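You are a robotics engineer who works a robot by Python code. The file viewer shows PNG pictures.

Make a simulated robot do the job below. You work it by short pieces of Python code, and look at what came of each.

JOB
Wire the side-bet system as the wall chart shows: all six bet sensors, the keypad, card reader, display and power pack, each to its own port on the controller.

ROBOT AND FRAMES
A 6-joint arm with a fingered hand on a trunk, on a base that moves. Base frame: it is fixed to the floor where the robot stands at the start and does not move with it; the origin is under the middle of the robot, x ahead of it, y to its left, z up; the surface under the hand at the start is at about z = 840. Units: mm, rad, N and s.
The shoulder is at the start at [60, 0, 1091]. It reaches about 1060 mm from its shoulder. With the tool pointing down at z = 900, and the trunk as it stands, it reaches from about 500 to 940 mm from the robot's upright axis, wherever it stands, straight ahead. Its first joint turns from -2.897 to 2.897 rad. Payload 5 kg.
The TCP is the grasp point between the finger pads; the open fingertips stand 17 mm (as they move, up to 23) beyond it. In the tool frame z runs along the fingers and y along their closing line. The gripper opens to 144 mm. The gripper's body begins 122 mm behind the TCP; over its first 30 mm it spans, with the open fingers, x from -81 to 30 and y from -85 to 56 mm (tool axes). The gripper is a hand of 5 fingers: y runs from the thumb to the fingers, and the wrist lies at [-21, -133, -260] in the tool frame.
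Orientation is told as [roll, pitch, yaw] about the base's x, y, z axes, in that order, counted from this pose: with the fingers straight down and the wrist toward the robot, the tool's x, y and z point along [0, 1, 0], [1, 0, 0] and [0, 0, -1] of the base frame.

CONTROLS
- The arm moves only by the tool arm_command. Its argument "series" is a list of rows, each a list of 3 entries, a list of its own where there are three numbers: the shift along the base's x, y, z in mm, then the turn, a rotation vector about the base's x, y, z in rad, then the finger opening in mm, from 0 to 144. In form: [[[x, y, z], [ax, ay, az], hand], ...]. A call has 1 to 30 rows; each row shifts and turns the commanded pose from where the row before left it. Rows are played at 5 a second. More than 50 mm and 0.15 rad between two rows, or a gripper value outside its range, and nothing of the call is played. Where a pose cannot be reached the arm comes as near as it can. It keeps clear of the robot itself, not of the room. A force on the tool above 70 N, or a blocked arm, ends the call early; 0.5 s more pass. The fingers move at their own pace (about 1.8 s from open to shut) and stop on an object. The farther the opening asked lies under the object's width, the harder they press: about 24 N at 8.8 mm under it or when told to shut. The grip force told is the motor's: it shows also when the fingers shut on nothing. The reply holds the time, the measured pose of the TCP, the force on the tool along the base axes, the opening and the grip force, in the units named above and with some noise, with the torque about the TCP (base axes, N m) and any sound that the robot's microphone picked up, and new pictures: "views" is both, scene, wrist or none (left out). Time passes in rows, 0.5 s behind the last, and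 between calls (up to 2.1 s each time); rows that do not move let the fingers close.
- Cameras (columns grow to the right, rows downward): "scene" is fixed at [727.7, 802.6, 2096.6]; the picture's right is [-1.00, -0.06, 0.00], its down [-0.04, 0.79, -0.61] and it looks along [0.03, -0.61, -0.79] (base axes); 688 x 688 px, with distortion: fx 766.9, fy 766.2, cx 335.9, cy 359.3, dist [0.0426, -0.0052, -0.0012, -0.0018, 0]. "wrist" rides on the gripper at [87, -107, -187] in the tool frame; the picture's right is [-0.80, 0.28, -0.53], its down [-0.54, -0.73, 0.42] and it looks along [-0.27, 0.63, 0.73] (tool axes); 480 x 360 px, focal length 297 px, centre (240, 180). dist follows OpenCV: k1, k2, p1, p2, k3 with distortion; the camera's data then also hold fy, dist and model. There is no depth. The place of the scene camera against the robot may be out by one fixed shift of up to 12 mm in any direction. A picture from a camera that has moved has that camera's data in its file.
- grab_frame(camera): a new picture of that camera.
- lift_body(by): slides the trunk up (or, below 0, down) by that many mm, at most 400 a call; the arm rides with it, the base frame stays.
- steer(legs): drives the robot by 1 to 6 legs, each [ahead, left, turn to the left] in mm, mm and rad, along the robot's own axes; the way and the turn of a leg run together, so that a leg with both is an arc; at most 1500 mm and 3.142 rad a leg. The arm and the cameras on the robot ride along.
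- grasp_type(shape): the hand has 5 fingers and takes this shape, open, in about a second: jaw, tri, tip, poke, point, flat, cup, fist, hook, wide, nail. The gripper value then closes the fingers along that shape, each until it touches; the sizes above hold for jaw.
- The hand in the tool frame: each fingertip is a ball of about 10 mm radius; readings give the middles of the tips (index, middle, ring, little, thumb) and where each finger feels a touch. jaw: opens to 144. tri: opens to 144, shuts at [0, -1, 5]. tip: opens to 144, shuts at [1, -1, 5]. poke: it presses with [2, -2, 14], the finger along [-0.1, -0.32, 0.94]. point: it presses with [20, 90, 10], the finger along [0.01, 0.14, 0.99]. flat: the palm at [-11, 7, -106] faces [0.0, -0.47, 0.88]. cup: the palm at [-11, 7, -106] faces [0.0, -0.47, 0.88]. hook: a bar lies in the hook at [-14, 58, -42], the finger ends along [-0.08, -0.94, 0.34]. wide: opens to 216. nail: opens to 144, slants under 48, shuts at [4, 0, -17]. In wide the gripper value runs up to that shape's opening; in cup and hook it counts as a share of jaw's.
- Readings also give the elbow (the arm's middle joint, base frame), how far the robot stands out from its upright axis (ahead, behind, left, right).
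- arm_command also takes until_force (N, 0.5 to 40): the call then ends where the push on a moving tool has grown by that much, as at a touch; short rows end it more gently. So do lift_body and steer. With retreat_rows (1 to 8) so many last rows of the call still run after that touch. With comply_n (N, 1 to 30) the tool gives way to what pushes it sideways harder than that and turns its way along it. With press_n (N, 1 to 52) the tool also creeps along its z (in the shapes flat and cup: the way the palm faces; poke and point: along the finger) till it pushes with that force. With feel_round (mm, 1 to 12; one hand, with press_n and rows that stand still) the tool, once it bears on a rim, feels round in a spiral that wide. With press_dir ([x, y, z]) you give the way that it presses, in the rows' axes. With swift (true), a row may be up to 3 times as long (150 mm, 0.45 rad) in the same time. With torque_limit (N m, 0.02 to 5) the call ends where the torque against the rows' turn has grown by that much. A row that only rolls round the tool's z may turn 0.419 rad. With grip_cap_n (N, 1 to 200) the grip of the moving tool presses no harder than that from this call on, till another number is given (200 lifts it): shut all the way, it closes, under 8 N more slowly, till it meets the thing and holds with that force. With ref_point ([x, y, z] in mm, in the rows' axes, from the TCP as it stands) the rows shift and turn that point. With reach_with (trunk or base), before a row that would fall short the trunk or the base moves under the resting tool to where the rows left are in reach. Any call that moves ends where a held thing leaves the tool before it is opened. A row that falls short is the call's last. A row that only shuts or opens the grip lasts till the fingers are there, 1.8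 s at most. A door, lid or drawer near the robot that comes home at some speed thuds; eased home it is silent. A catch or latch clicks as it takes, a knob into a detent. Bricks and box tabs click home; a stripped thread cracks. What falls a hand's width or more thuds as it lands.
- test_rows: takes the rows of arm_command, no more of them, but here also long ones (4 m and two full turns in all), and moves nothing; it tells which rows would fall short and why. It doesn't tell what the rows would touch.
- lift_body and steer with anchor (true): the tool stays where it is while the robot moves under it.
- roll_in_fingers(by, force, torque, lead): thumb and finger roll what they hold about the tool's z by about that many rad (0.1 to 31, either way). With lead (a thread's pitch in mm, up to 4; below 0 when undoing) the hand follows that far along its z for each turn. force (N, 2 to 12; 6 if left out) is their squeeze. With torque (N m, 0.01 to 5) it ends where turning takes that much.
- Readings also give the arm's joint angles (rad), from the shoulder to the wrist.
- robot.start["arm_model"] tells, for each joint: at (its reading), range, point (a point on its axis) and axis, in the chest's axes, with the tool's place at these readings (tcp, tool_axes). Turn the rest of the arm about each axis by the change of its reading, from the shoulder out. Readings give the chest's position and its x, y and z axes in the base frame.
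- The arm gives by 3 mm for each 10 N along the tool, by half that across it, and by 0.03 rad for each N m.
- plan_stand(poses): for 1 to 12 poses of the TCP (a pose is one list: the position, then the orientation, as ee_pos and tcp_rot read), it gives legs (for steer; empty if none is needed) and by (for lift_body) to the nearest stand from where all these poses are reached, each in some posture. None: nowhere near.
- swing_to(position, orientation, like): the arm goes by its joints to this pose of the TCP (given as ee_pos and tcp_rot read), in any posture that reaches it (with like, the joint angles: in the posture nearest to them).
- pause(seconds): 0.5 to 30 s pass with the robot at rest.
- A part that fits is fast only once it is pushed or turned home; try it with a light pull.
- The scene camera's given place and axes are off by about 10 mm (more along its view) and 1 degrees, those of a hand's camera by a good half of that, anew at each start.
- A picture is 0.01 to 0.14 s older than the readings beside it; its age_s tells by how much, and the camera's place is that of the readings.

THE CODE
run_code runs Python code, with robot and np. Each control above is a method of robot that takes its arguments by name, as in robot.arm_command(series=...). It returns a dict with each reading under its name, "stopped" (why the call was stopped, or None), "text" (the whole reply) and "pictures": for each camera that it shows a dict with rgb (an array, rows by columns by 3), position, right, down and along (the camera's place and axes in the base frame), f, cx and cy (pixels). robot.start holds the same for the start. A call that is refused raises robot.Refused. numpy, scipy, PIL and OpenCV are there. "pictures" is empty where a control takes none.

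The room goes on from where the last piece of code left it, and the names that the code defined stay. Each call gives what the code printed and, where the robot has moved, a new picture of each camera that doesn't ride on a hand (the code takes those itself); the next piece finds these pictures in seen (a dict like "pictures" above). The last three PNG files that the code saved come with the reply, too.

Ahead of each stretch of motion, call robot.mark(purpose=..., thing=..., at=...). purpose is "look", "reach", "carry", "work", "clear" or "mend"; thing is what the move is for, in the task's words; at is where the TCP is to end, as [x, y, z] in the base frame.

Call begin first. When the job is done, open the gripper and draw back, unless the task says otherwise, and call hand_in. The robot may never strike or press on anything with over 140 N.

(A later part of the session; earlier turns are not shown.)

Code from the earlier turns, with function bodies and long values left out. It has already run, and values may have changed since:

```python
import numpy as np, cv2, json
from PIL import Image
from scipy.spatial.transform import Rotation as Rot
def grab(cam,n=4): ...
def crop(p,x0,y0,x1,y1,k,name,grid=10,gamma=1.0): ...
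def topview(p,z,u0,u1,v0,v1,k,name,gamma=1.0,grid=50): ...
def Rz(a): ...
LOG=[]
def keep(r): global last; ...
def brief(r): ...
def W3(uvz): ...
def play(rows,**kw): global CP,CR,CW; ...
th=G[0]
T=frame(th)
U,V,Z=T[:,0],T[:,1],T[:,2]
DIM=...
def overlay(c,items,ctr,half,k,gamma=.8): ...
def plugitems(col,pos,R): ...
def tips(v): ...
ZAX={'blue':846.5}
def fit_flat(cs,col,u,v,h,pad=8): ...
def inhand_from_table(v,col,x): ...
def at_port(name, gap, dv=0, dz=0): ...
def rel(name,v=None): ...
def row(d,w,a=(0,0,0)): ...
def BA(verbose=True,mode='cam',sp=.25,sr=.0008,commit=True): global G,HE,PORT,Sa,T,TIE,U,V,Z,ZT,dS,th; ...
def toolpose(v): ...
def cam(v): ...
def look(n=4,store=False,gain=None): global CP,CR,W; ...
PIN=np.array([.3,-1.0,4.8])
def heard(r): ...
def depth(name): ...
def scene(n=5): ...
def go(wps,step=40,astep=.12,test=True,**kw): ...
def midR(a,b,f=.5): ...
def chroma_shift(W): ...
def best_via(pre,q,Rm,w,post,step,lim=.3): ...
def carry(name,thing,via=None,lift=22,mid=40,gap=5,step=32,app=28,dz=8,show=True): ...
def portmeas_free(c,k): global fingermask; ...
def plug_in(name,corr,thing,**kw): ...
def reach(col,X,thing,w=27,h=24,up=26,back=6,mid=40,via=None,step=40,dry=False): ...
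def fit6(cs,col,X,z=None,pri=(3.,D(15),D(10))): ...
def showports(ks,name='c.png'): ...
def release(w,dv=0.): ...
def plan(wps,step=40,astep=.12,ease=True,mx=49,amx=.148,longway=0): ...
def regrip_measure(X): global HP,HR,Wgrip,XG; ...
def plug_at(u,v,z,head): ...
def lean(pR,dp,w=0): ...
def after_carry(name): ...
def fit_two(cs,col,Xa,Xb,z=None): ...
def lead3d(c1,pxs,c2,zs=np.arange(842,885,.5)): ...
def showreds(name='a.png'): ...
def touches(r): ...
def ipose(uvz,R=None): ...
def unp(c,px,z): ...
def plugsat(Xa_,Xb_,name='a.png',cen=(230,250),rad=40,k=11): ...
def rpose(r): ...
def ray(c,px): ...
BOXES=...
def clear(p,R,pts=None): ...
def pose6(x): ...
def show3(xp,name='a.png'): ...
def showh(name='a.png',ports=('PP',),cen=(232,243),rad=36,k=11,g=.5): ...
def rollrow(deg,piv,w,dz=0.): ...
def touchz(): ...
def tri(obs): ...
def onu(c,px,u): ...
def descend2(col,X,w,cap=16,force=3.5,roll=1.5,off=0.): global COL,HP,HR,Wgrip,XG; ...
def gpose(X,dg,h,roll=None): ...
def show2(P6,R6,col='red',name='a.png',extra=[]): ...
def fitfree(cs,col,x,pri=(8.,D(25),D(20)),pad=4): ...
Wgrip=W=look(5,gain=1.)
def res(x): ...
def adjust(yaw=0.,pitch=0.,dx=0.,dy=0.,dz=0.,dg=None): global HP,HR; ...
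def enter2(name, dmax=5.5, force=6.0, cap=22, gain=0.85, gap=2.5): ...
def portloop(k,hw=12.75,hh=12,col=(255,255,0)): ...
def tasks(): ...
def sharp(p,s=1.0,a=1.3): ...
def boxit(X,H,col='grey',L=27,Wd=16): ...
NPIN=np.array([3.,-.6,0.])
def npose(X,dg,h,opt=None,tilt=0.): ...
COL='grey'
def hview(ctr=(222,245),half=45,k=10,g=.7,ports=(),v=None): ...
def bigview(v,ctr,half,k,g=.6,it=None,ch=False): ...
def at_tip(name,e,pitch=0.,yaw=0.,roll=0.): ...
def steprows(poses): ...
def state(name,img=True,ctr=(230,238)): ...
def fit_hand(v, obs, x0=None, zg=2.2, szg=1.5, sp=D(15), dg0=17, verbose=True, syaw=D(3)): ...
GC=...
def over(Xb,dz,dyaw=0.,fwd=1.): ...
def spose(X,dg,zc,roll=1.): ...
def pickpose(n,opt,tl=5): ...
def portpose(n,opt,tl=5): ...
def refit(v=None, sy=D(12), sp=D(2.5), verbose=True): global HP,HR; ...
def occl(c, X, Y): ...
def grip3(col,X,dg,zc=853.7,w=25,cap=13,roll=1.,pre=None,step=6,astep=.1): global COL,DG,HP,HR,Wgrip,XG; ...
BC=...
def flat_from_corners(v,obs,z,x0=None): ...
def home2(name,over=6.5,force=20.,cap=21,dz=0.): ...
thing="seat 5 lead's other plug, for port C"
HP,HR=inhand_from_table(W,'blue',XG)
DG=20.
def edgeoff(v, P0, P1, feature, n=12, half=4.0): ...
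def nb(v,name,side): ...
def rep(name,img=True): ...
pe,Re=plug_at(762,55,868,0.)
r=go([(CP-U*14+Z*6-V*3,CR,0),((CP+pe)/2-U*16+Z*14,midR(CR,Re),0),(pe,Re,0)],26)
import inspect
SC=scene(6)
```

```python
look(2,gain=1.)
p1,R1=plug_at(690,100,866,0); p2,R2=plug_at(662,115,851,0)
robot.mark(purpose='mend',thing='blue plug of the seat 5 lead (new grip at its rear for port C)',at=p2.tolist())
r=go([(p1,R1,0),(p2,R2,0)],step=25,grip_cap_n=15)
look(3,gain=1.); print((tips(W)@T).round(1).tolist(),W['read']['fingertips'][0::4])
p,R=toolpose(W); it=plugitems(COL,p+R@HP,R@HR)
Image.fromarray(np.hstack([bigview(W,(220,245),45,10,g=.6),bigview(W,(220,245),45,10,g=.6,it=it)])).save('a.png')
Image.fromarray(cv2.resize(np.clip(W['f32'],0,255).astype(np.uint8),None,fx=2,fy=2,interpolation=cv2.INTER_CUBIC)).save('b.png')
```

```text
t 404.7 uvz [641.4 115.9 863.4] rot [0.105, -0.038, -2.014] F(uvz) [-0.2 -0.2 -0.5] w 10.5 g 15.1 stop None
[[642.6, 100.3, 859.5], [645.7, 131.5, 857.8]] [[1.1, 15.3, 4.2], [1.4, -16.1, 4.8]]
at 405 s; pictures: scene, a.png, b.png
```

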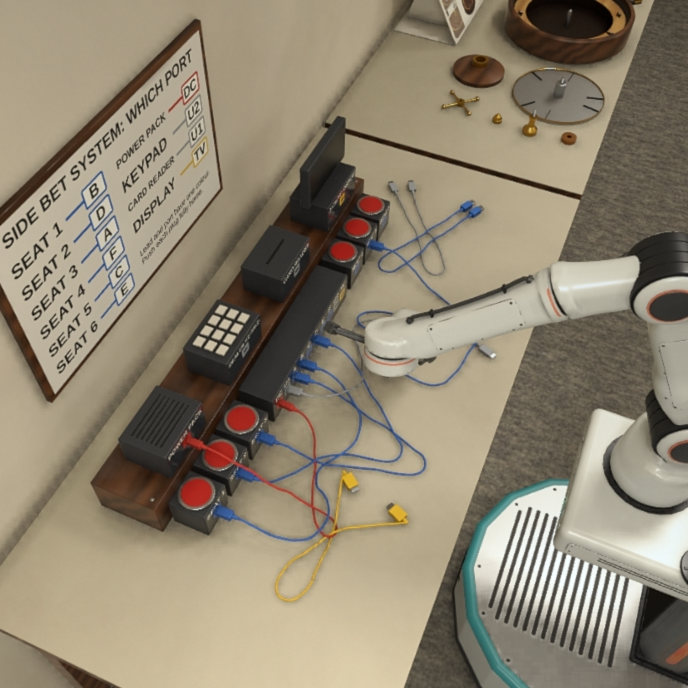

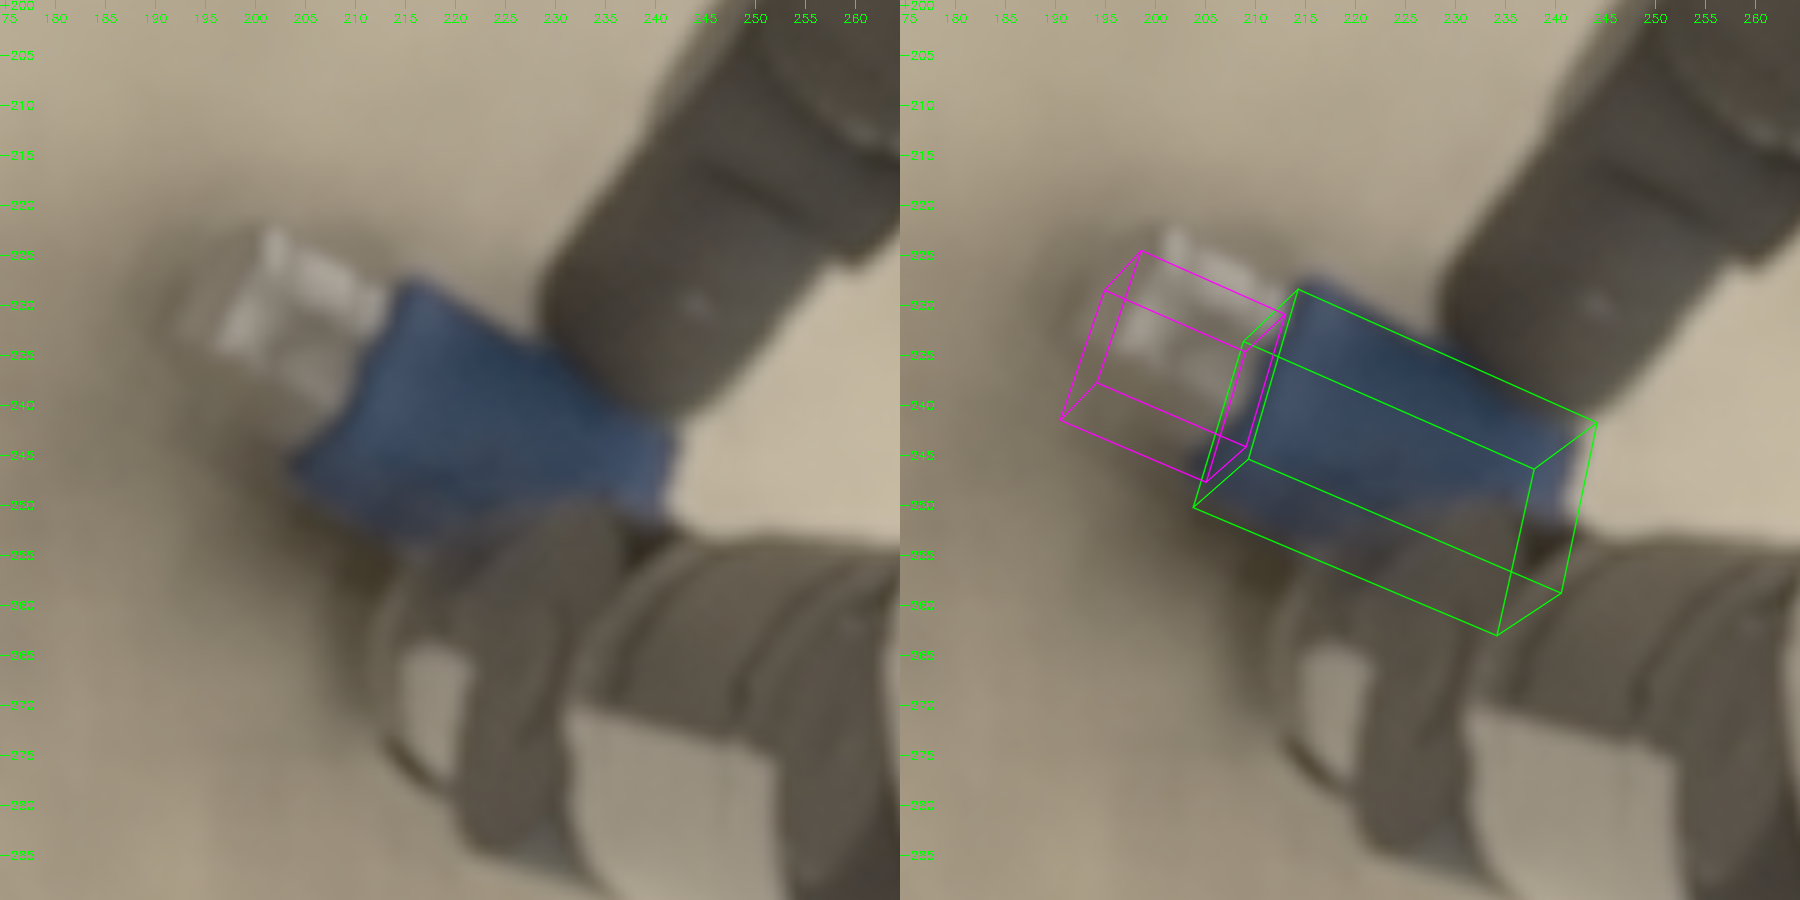

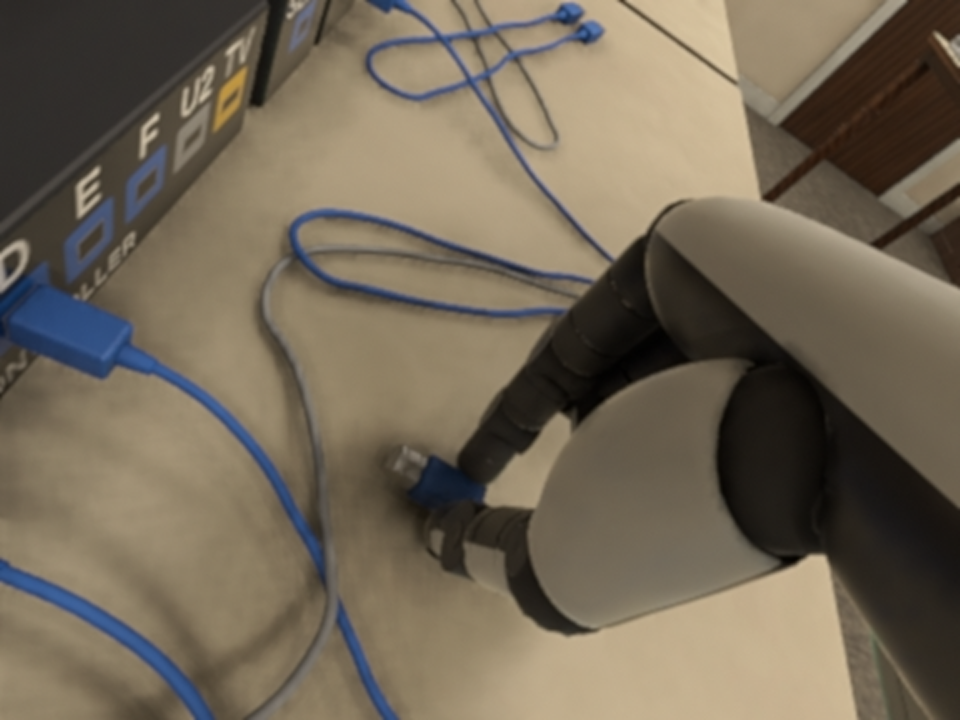

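```python
c=cam(W)
for px in[(134,150),(150,190),(160,230),(163,280),(160,310),(140,340)]: print('g1',px,unp(c,px,842))
for px in[(150,255),(168,300),(190,350)]: print('D',px,unp(c,px,842.5))
for px in[(147,118),(170,145),(220,152),(275,156)]: print('b5',px,unp(c,px,842.5))
SC=scene(6)
topview(SC,843,420,820,-200,300,2.6,'a.png',grid=50);
```

```text
g1 (134, 150) [746.4  60.7 842. ]
g1 (150, 190) [720.   90.1 842. ]
g1 (160, 230) [700.1 118.8 842. ]
g1 (163, 280) [684.6 152.8 842. ]
g1 (160, 310) [679.5 171.7 842. ]
g1 (140, 340) [685.  191.6 842. ]
D (150, 255) [699.7 139.8 842.5]
D (168, 300) [676.6 164.2 842.5]
D (190, 350) [652.  188.5 842.5]
b5 (147, 118) [751.4  21.  842.5]
b5 (170, 145) [722.   37.9 842.5]
b5 (220, 152) [675.8  16.4 842.5]
b5 (275, 156) [614.7 -17.8 842.5]
at 405 s; pictures: a.png
```

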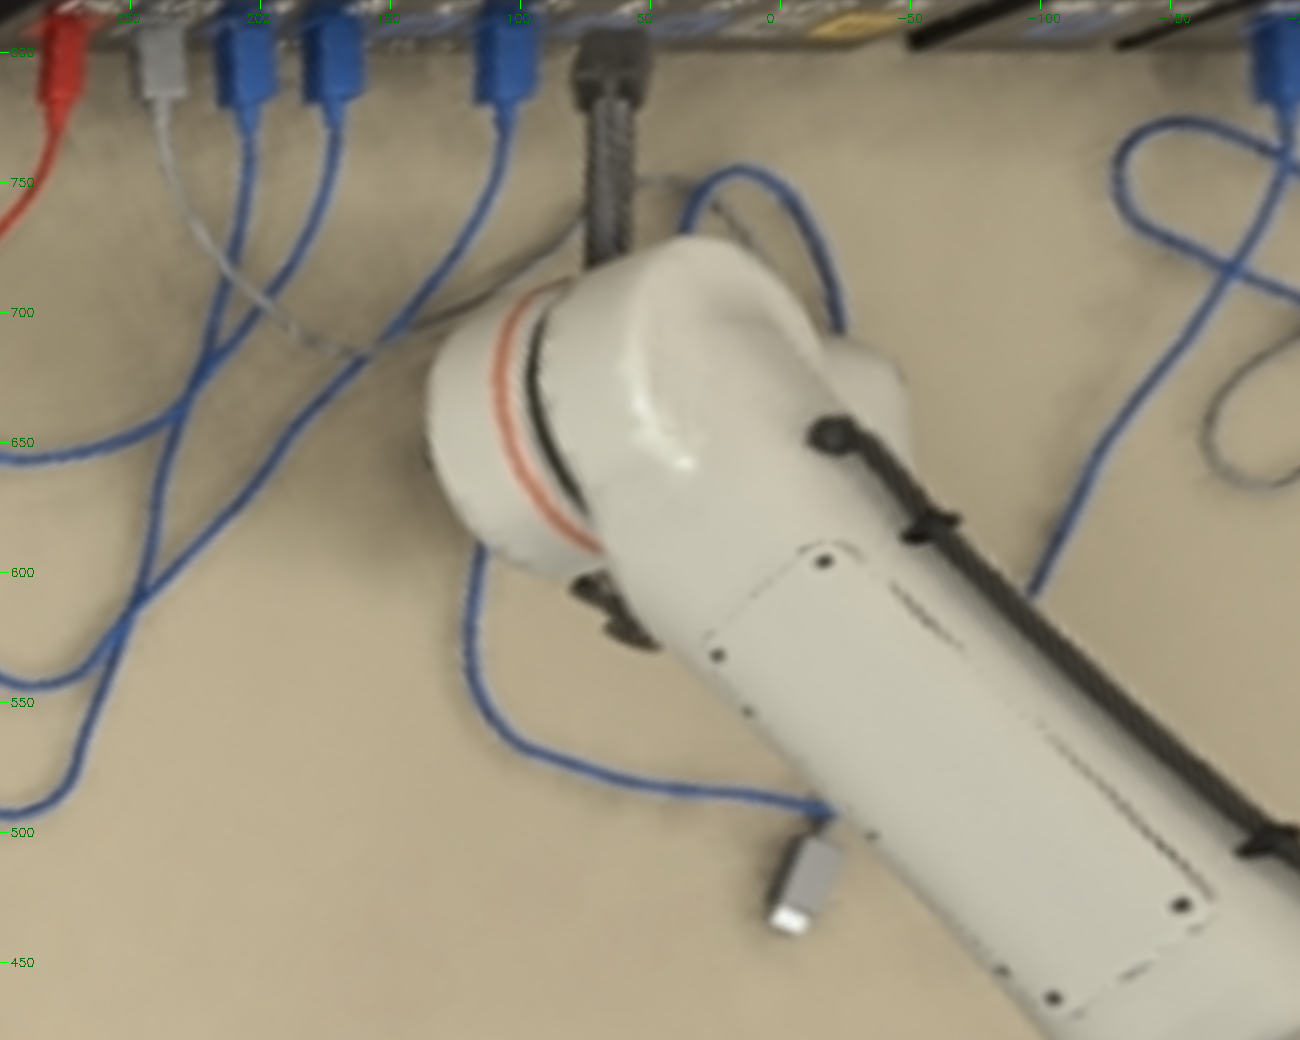

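```python
r=play([row([5,0,-2.5],0),row([2,0,-1.8],0)],until_force=3,grip_cap_n=15); brief(r)
r=play([row([0,0,0],24)]); brief(r)
look(3,gain=1.); print((tips(W)@T).round(1).tolist(),W['read']['fingertips'][0::4],touchz())
X=fit_flat([cam(W)],'blue',669,115,0.); print(X[:2].round(1),np.degrees(X[2]).round(1))
it=plugitems('blue',W3([X[0],X[1],846.5]),Rz(th+X[2]))
Image.fromarray(np.hstack([bigview(W,(220,245),45,10,g=.6),bigview(W,(220,245),45,10,g=.6,it=it)])).save('a.png')
```

```text
t 405.6 uvz [648.3 115.5 859. ] rot [0.103, -0.038, -2.014] F(uvz) [ 0.6 -0.3  1.2] w 10.5 g 14.7 stop None
t 407.1 uvz [648.5 115.6 858.6] rot [0.105, -0.037, -2.015] F(uvz) [ 0.6 -0.2  0.1] w 27.6 g 0.1 stop None
[[648.4, 92.5, 854.1], [651.3, 141.8, 854.1]] [[0.9, 22.8, 5.6], [-0.4, -26.5, 3.7]] [array([644.6, 143.1, 840.5])]
[677.8 118.7] -4.6
at 407 s; pictures: scene, a.png
```

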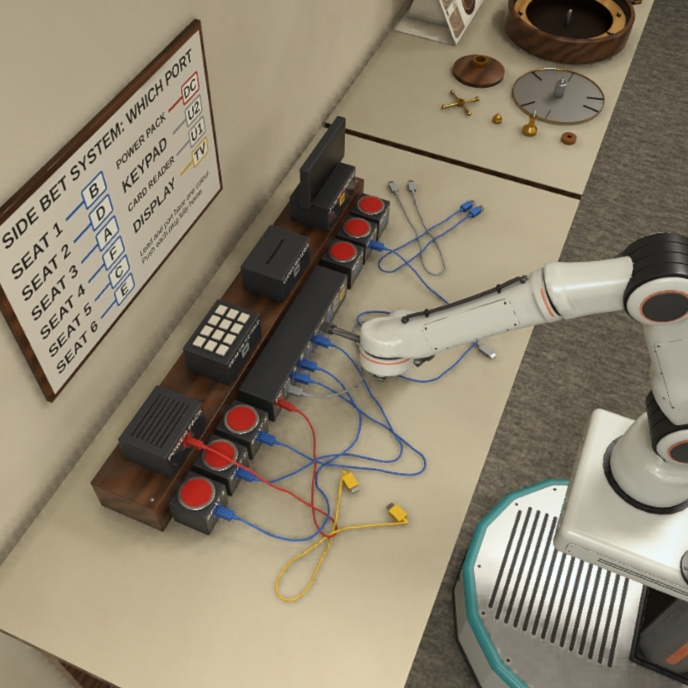

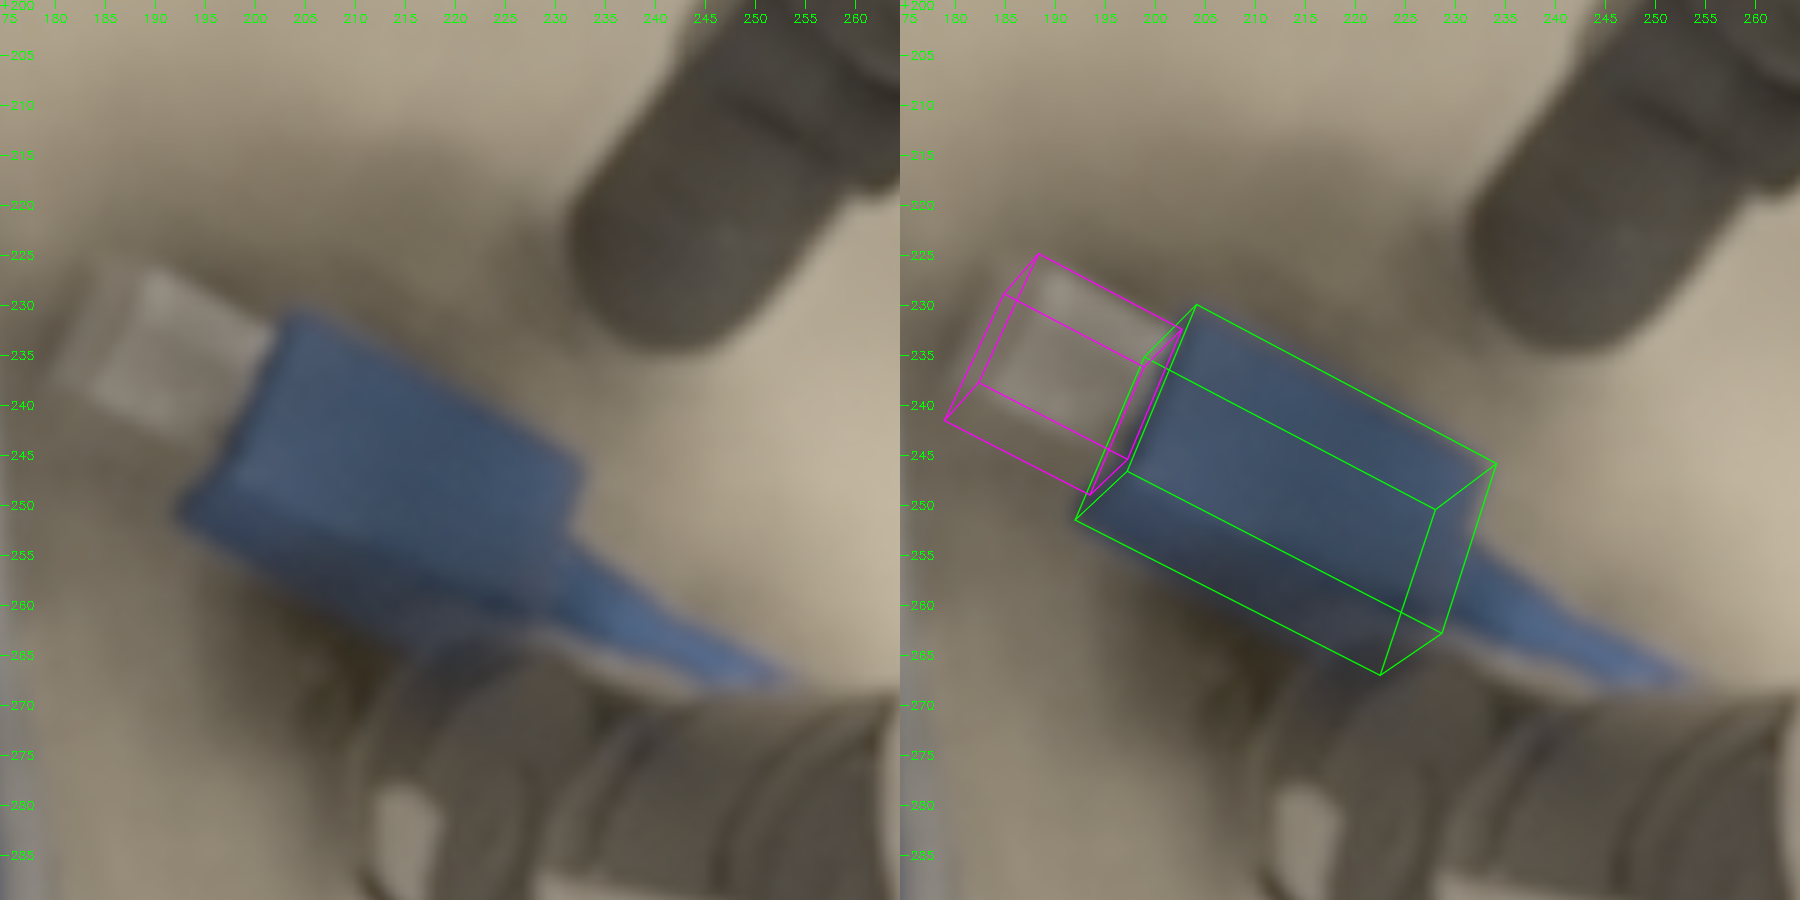

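```python
pg,Rg=spose(X,25.5,853.9,2.)
d=(pg-CP)@T; a=Rot.from_matrix(Rg@CR.T).as_rotvec()@T; print(d,np.degrees(a))
robot.mark(purpose='reach',thing='blue plug of the seat 5 lead, at its rear',at=pg.tolist())
r=play([row(d*.6+np.array([0,0,.6]),24,a*.6),row(d*.4-np.array([0,0,.6]),21,a*.4),row([0,0,0],0)],grip_cap_n=13); brief(r)
if r['grip_force']<6.5: r=play([row([0,0,0],0)],grip_cap_n=13); brief(r)
look(2,gain=1.); Wgrip=look(5,store=True); XG=fit_flat([cam(W)],'blue',*X); DG=25.5; HP,HR=inhand_from_table(W,'blue',XG)
print('before',X[:2].round(1),np.degrees(X[2]).round(1),'after',XG[:2].round(1),np.degrees(XG[2]).round(1),'HP',HP.round(1),'yaw in hand',np.degrees(HR[1,0]).round(1))
print((tips(W)@T).round(1).tolist(),touchz(),W['read']['fingertips'][0::4])
p,R=toolpose(W); it=plugitems(COL,p+R@HP,R@HR)
Image.fromarray(np.hstack([bigview(W,(215,245),45,10,g=.6),bigview(W,(215,245),45,10,g=.6,it=it)])).save('a.png')
```

```text
[ 2.516  4.454 -0.11 ] [ 0.109 -0.018  0.177]
t 408.5 uvz [650.9 120.9 858. ] rot [0.104, -0.038, -2.014] F(uvz) [0.  0.  0.4] w 18.3 g 13.2 stop None
before [677.8 118.7] -4.6 after [676.9 120.3] -1.9 HP [24.4 -2.1 14.4] yaw in hand -3.1
[[651.9, 106.3, 854.2], [652.7, 138.4, 855.0]] [array([651.2, 113.7, 854.5]), array([651.7, 129.6, 855.1])] [[1.6, 14.3, 4.8], [-0.2, -17.7, 2.7]]
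at 408 s; pictures: scene, a.png
```

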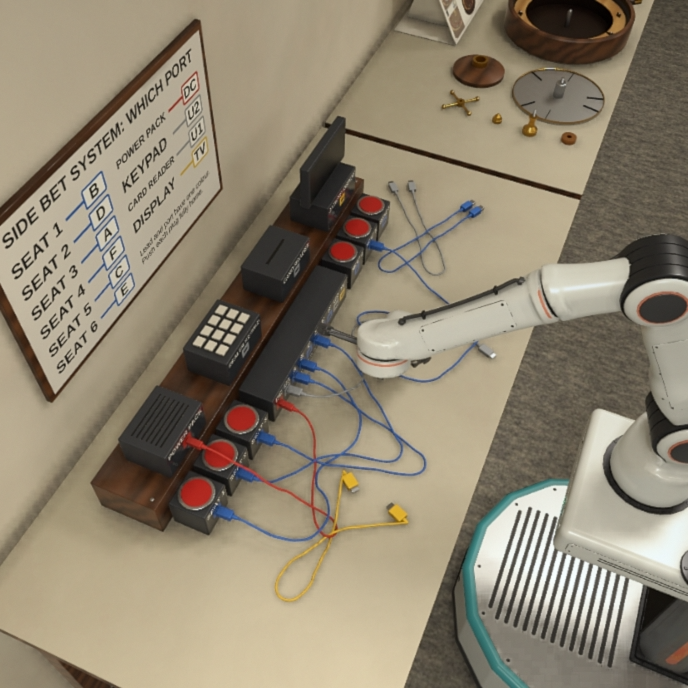

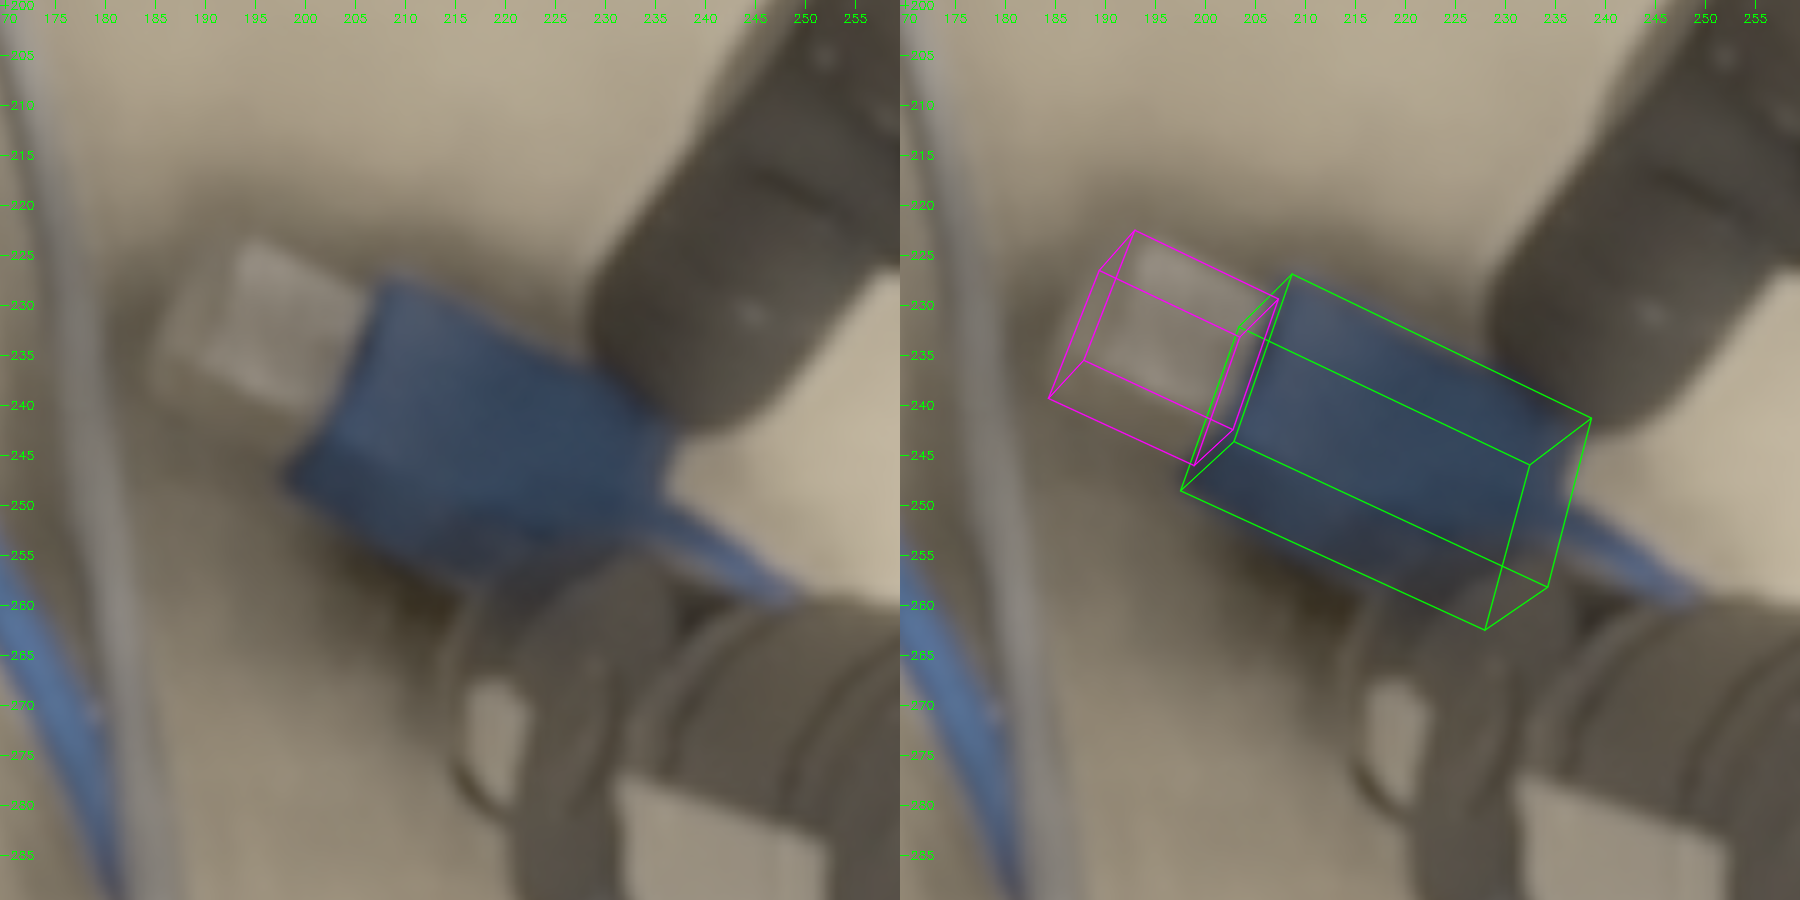

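```python
adjust(yaw=-2.,dg=25)
p1,R1=plug_at(680,122,866,-2); p2,R2=plug_at(735,150,892,0); p3,R3=at_port('C',12,0,5)
robot.mark(purpose='carry',thing='seat 5 lead to port C',at=at_port('C',-4)[0].tolist())
r=go([(p1,R1,0),(p2,R2,0),(p3,R3,0)],step=22,grip_cap_n=14)
look(2,gain=1.); look(5); print((tips(W)@T).round(1).tolist(),W['read']['fingertips'][0::4],touchz(),depth('C'))
p,R=toolpose(W); it=plugitems(COL,p+R@HP,R@HR)+plugitems('blue',PORT['B'],Rz(th))[:1]+plugitems('blue',PORT['D'],Rz(th))[:1]
Image.fromarray(np.hstack([bigview(W,(212,243),45,10,g=.55),bigview(W,(212,243),45,10,g=.55,it=it)])).save('a.png')
```

```text
t 410.3 uvz [748.2 159.6 889.6] rot [0.1, -0.039, -1.947] F(uvz) [ 0.6  0.5 -1. ] w 18.4 g 14.0 stop None
[[748.8, 145.9, 886.7], [748.4, 177.5, 886.4]] [[0.8, 13.8, 3.7], [-0.2, -17.7, 2.7]] [array([748.7, 152.9, 886. ]), array([748.4, 169. , 885.8])] [-13.419  -0.42    4.247]
at 410 s; pictures: scene, a.png
```

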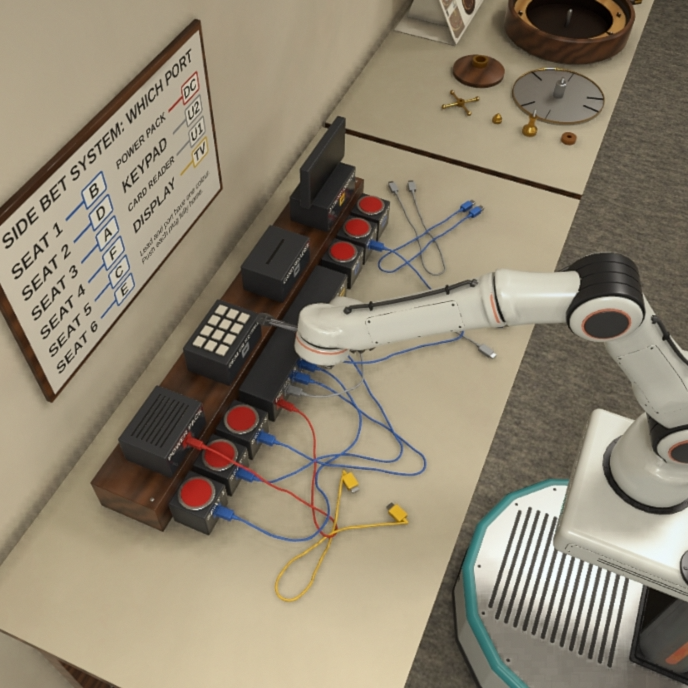

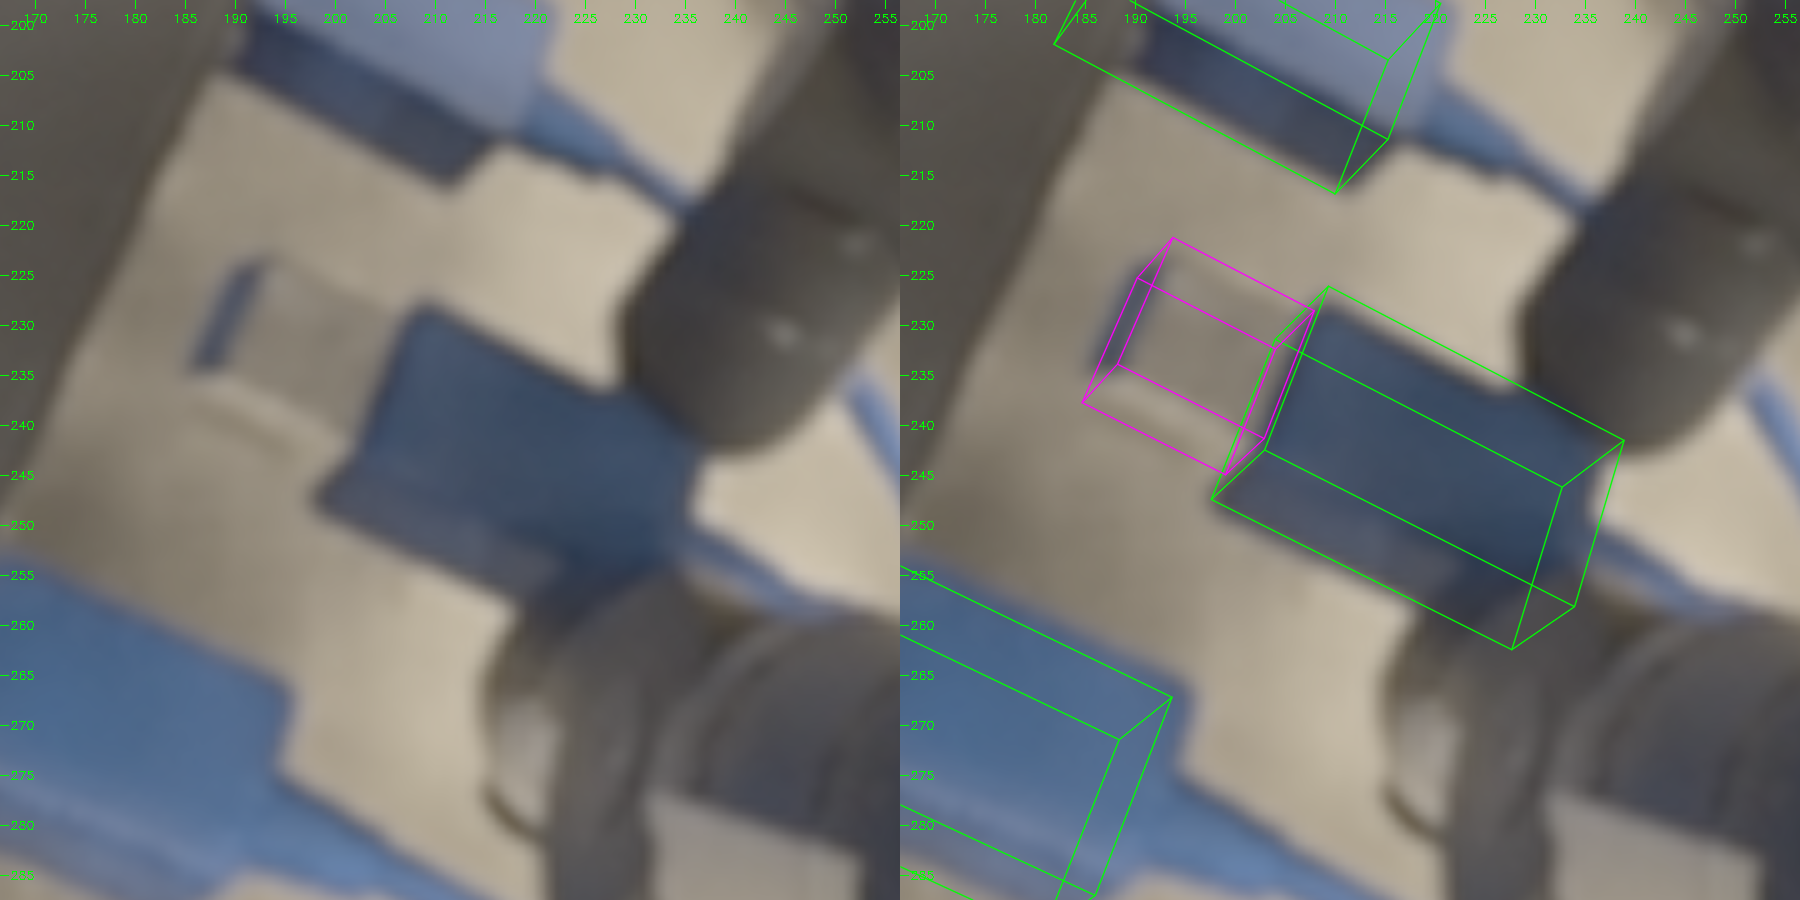

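```python
obs=[(BC['FF'],(208.7,227.4)),(BC['NF'],(202.6,242.8)),(BC['NFb'],(197.6,247.8)),(BC['FR'],(237.2,242.8)),(BC['tF'],(193.3,222.8)),(BC['tN'],(188.3,234.8))]
for zg,szg in[(7.2,1.),(4,4.)]:
    P,Q=fit_hand(W,obs,zg=zg,szg=szg,dg0=25); p,R=toolpose(W); tip=p+R@(P+Q[:,0]*12.5); print(((tip-PORT['C'])@T).round(1),np.degrees(Rot.from_matrix(Rz(-th)@R@Q).as_rotvec()).round(1))
rel('C',W)
print(nb(W,'B','far'),nb(W,'D','near'))
# how earlier successful blue entries looked: pads and touches at the snap
for l in LOG:
    if 'heard' in l['text'] and 'snap' in l['text']:
        p=np.array(l['ee_pos']); 
        print(l['time'],(p@T).round(1),l['fingertips'][0::4],(l.get('touch') or [None]*5)[0::4],(np.array(l['wrist_force'])@T).round(1))
Image.fromarray(np.hstack([bigview(W,(212,243),32,14,g=.5),bigview(W,(212,243),32,14,ch=True)])).save('a.png')
```

```text
HP [24.9 -2.6 13.6] yaw,pitch,roll [1.8 4.4 4.4] +- [0.9 1.8 1.9] grip at [-25.4  -0.2   8.5] res [-0.3 -0.5  0.3  0.6 -1.2  0.9  1.5 -0.5 -0.  -0.6  0.  -0.3 -0.4  1.3 -0.   0.1  0.7  0.3]
[-13.    1.1   5.3] [ 2.  -1.2  0.7]
HP [24.6 -2.1 14.6] yaw,pitch,roll [1.5 4.3 3.6] +- [0.9 1.8 2. ] grip at [-25.1   0.1   9.5] res [-0.2 -0.3  0.1  0.8 -1.2  0.6  1.2 -0.2  0.2 -0.5  0.1 -0.3  0.3  1.4 -0.   0.1  0.5  0.3]
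[-13.2   0.5   4.3] [ 1.2 -1.3  0.5]
tip-port uvz [-13.42  -0.42   4.25] roll,pitch,yaw [-0.11  0.28 -0.05]
(np.float64(-1.89), np.float64(-1.39)) (np.float64(-0.56), np.float64(-0.56))
30.6 [779.1 373.7 886. ] [[0.7, 14.9, 5.4], [-1.1, -15.9, 2.5]] [[0.6, 8.3, 5.3], [-0.9, -7.0, 3.7]] [-14.1  -1.4   2. ]
41.3 [779.7 226.7 886.6] [[0.8, 15.0, 5.8], [-3.0, -15.5, 3.9]] [[0.9, 7.6, 6.2], [-0.4, -8.2, 4.1]] [-16.7   0.7   2.6]
60.3 [784.  453.5 887.7] [[4.1, 14.8, 4.8], [4.3, -15.3, 4.1]] [[4.3, 8.1, 4.4], [3.9, -7.7, 5.3]] [-14.4  -1.5   4.5]
77.1 [779.8 130.6 887.4] [[1.7, 12.9, 5.9], [1.9, -17.1, 5.4]] [[2.1, 5.6, 7.2], [3.1, -9.9, 5.5]] [-17.4   1.3   6.4]
97.9 [785.6 195.7 887.2] [[2.0, 12.1, 4.9], [1.9, -17.9, 4.0]] [[1.5, 7.8, 5.5], [1.3, -10.5, 3.8]] [-15.9  -0.2   6.4]
117.1 [784.8 536.8 884.7] [[0.8, 19.7, 5.0], [-2.8, -11.0, 2.8]] [[0.0, 13.3, 5.3], [-3.3, -3.1, 2.6]] [-13.9  -1.1   3.6]
180.8 [861.1 474.5 969.2] [[1.0, 13.4, 5.4], [0.8, -13.1, 3.6]] [[1.5, 6.8, 5.8], [1.2, -4.9, 3.7]] [-9.3  0.6  0.3]
235.3 [784.9 292.9 878.7] [[4.0, 12.1, 6.0], [2.2, -15.2, 4.1]] [[3.9, 4.6, 6.1], [1.7, -7.1, 4.7]] [ 1.8 -1.   2.6]
326.4 [777.4 259.3 883. ] [[0.9, 15.0, 6.4], [-1.1, -16.4, 3.9]] [[0.8, 11.9, 5.3], [-1.5, -8.6, 3.9]] [-16.9   1.3   3.4]
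374.3 [ 779.3 -166.7  885.4] [[1.2, 14.9, 5.8], [-2.2, -16.0, 3.6]] [[0.2, 7.7, 5.8], [-0.9, -8.0, 4.7]] [-14.4  -0.5   2.1]
at 410 s; pictures: a.png
```

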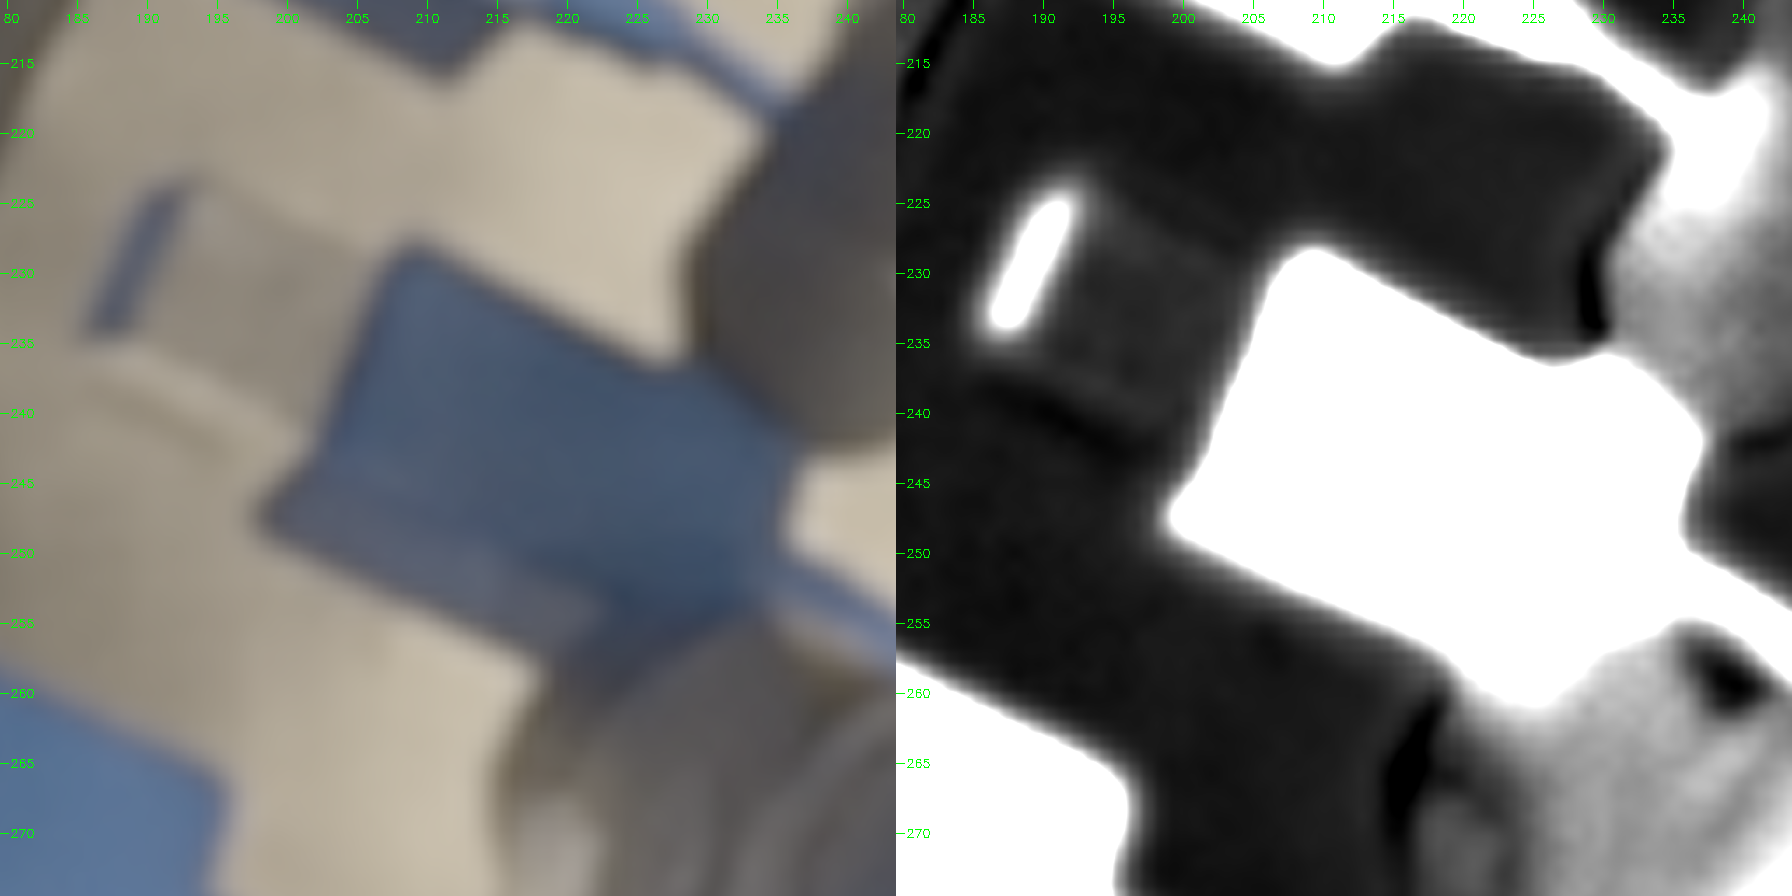

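```python
HP,HR=fit_hand(W,obs,zg=4,szg=4.,dg0=25,verbose=False)
adjust(pitch=1.,dg=25)
r=play(steprows([at_tip('C',[-7,-.4,1.]),at_tip('C',[-2.5,-.4,0])]),grip_cap_n=14); brief(r)
look(2,gain=1.); look(4); e=rel('C',W); print(nb(W,'B','far'),nb(W,'D','near'),(tips(W)@T).round(1).tolist(),W['read']['fingertips'][0::4],touchz())
p,R=toolpose(W); it=plugitems(COL,p+R@HP,R@HR)+plugitems('blue',PORT['B'],Rz(th))[:1]+plugitems('blue',PORT['D'],Rz(th))[:1]
Image.fromarray(np.hstack([bigview(W,(212,243),45,10,g=.55),bigview(W,(212,243),45,10,g=.55,it=it)])).save('a.png')
```

```text
t 411.1 uvz [760.5 160.3 885.7] rot [0.096, -0.057, -1.946] F(uvz) [0.5 0.3 1.2] w 18.4 g 14.3 stop None
tip-port uvz [-0.44  0.5  -0.3 ] roll,pitch,yaw [ 0.21 -0.17  0.47]
(np.float64(-1.31), np.float64(-0.97)) (np.float64(-0.26), np.float64(-0.26)) [[761.6, 146.1, 883.1], [761.2, 177.6, 882.2]] [[0.8, 13.8, 3.7], [-0.2, -17.7, 2.7]] [array([762.4, 152.4, 882. ]), array([761. , 169.6, 881.4])]
at 411 s; pictures: scene, a.png
```

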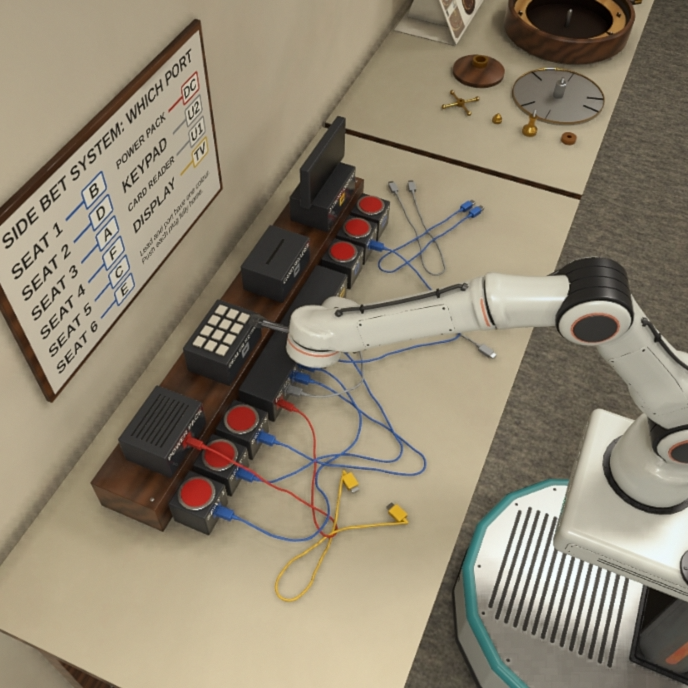

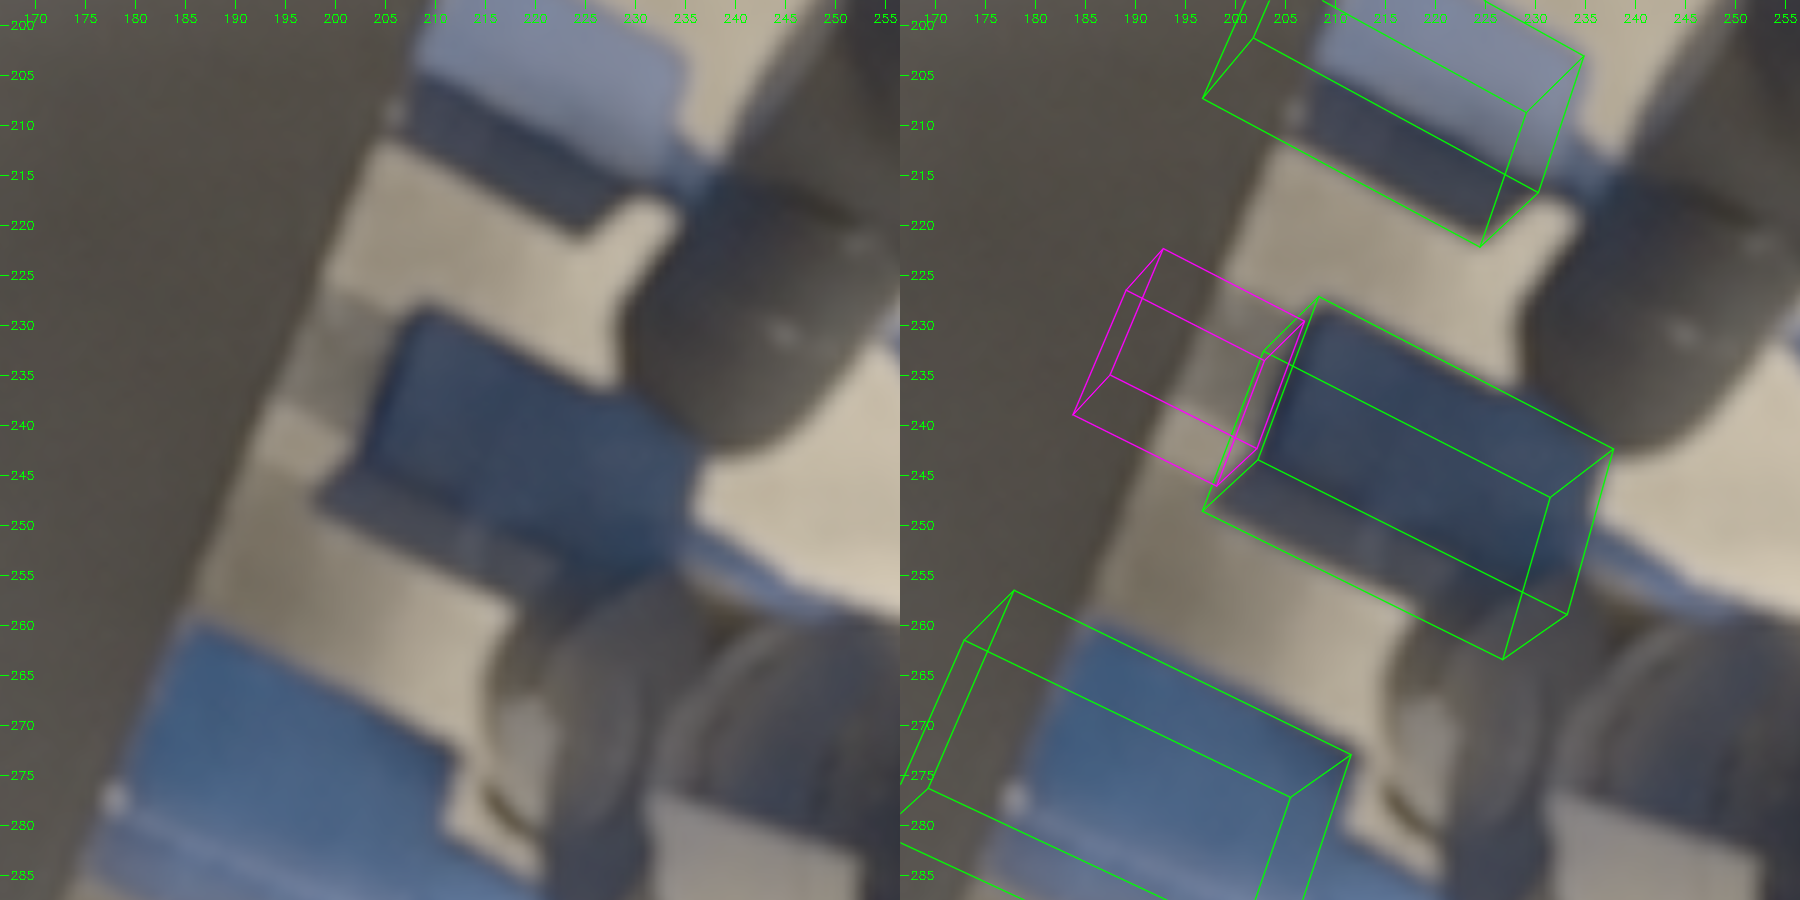

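```python
robot.mark(purpose='work',thing='push the seat 5 plug into port C',at=at_port('C',-12)[0].tolist())
r=play([row([.2,-.7,0],0),row([2.3,0,0],0),row([2.3,0,0],0),row([1.2,0,0],0)],until_force=6,grip_cap_n=15); brief(r)
look(2,gain=1.); look(4); e=rel('C',W); print(nb(W,'B','far'),nb(W,'D','near'),(tips(W)@T).round(1).tolist(),W['read']['fingertips'][0::4],touchz(),heard(r))
p,R=toolpose(W); it=plugitems(COL,p+R@HP,R@HR)+plugitems('blue',PORT['B'],Rz(th))[:1]+plugitems('blue',PORT['D'],Rz(th))[:1]
Image.fromarray(np.hstack([bigview(W,(218,243),45,10,g=.55),bigview(W,(218,243),45,10,g=.55,it=it)])).save('a.png')
```

```text
t 412.7 uvz [764.8 158.8 885. ] rot [0.098, -0.055, -1.946] F(uvz) [-2.9 -1.5  0. ] w 17.1 g 14.6 stop stopped in row 4: the force on the tool changed by as much as was asked; the commanded pose now lies on the row's line, as far along as the tool got
tip-port uvz [ 3.41 -0.88  0.11] roll,pitch,yaw [ 0.3  -0.24  0.45]
(np.float64(-1.98), np.float64(-1.46)) (np.float64(-0.46), np.float64(-0.46)) [[766.7, 144.7, 881.7], [765.1, 175.2, 882.7]] [[1.9, 13.7, 5.5], [-0.1, -16.7, 2.6]] [array([766.8, 151.7, 883.2]), array([765.3, 167.5, 882.1])] []
at 413 s; pictures: scene, a.png
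```

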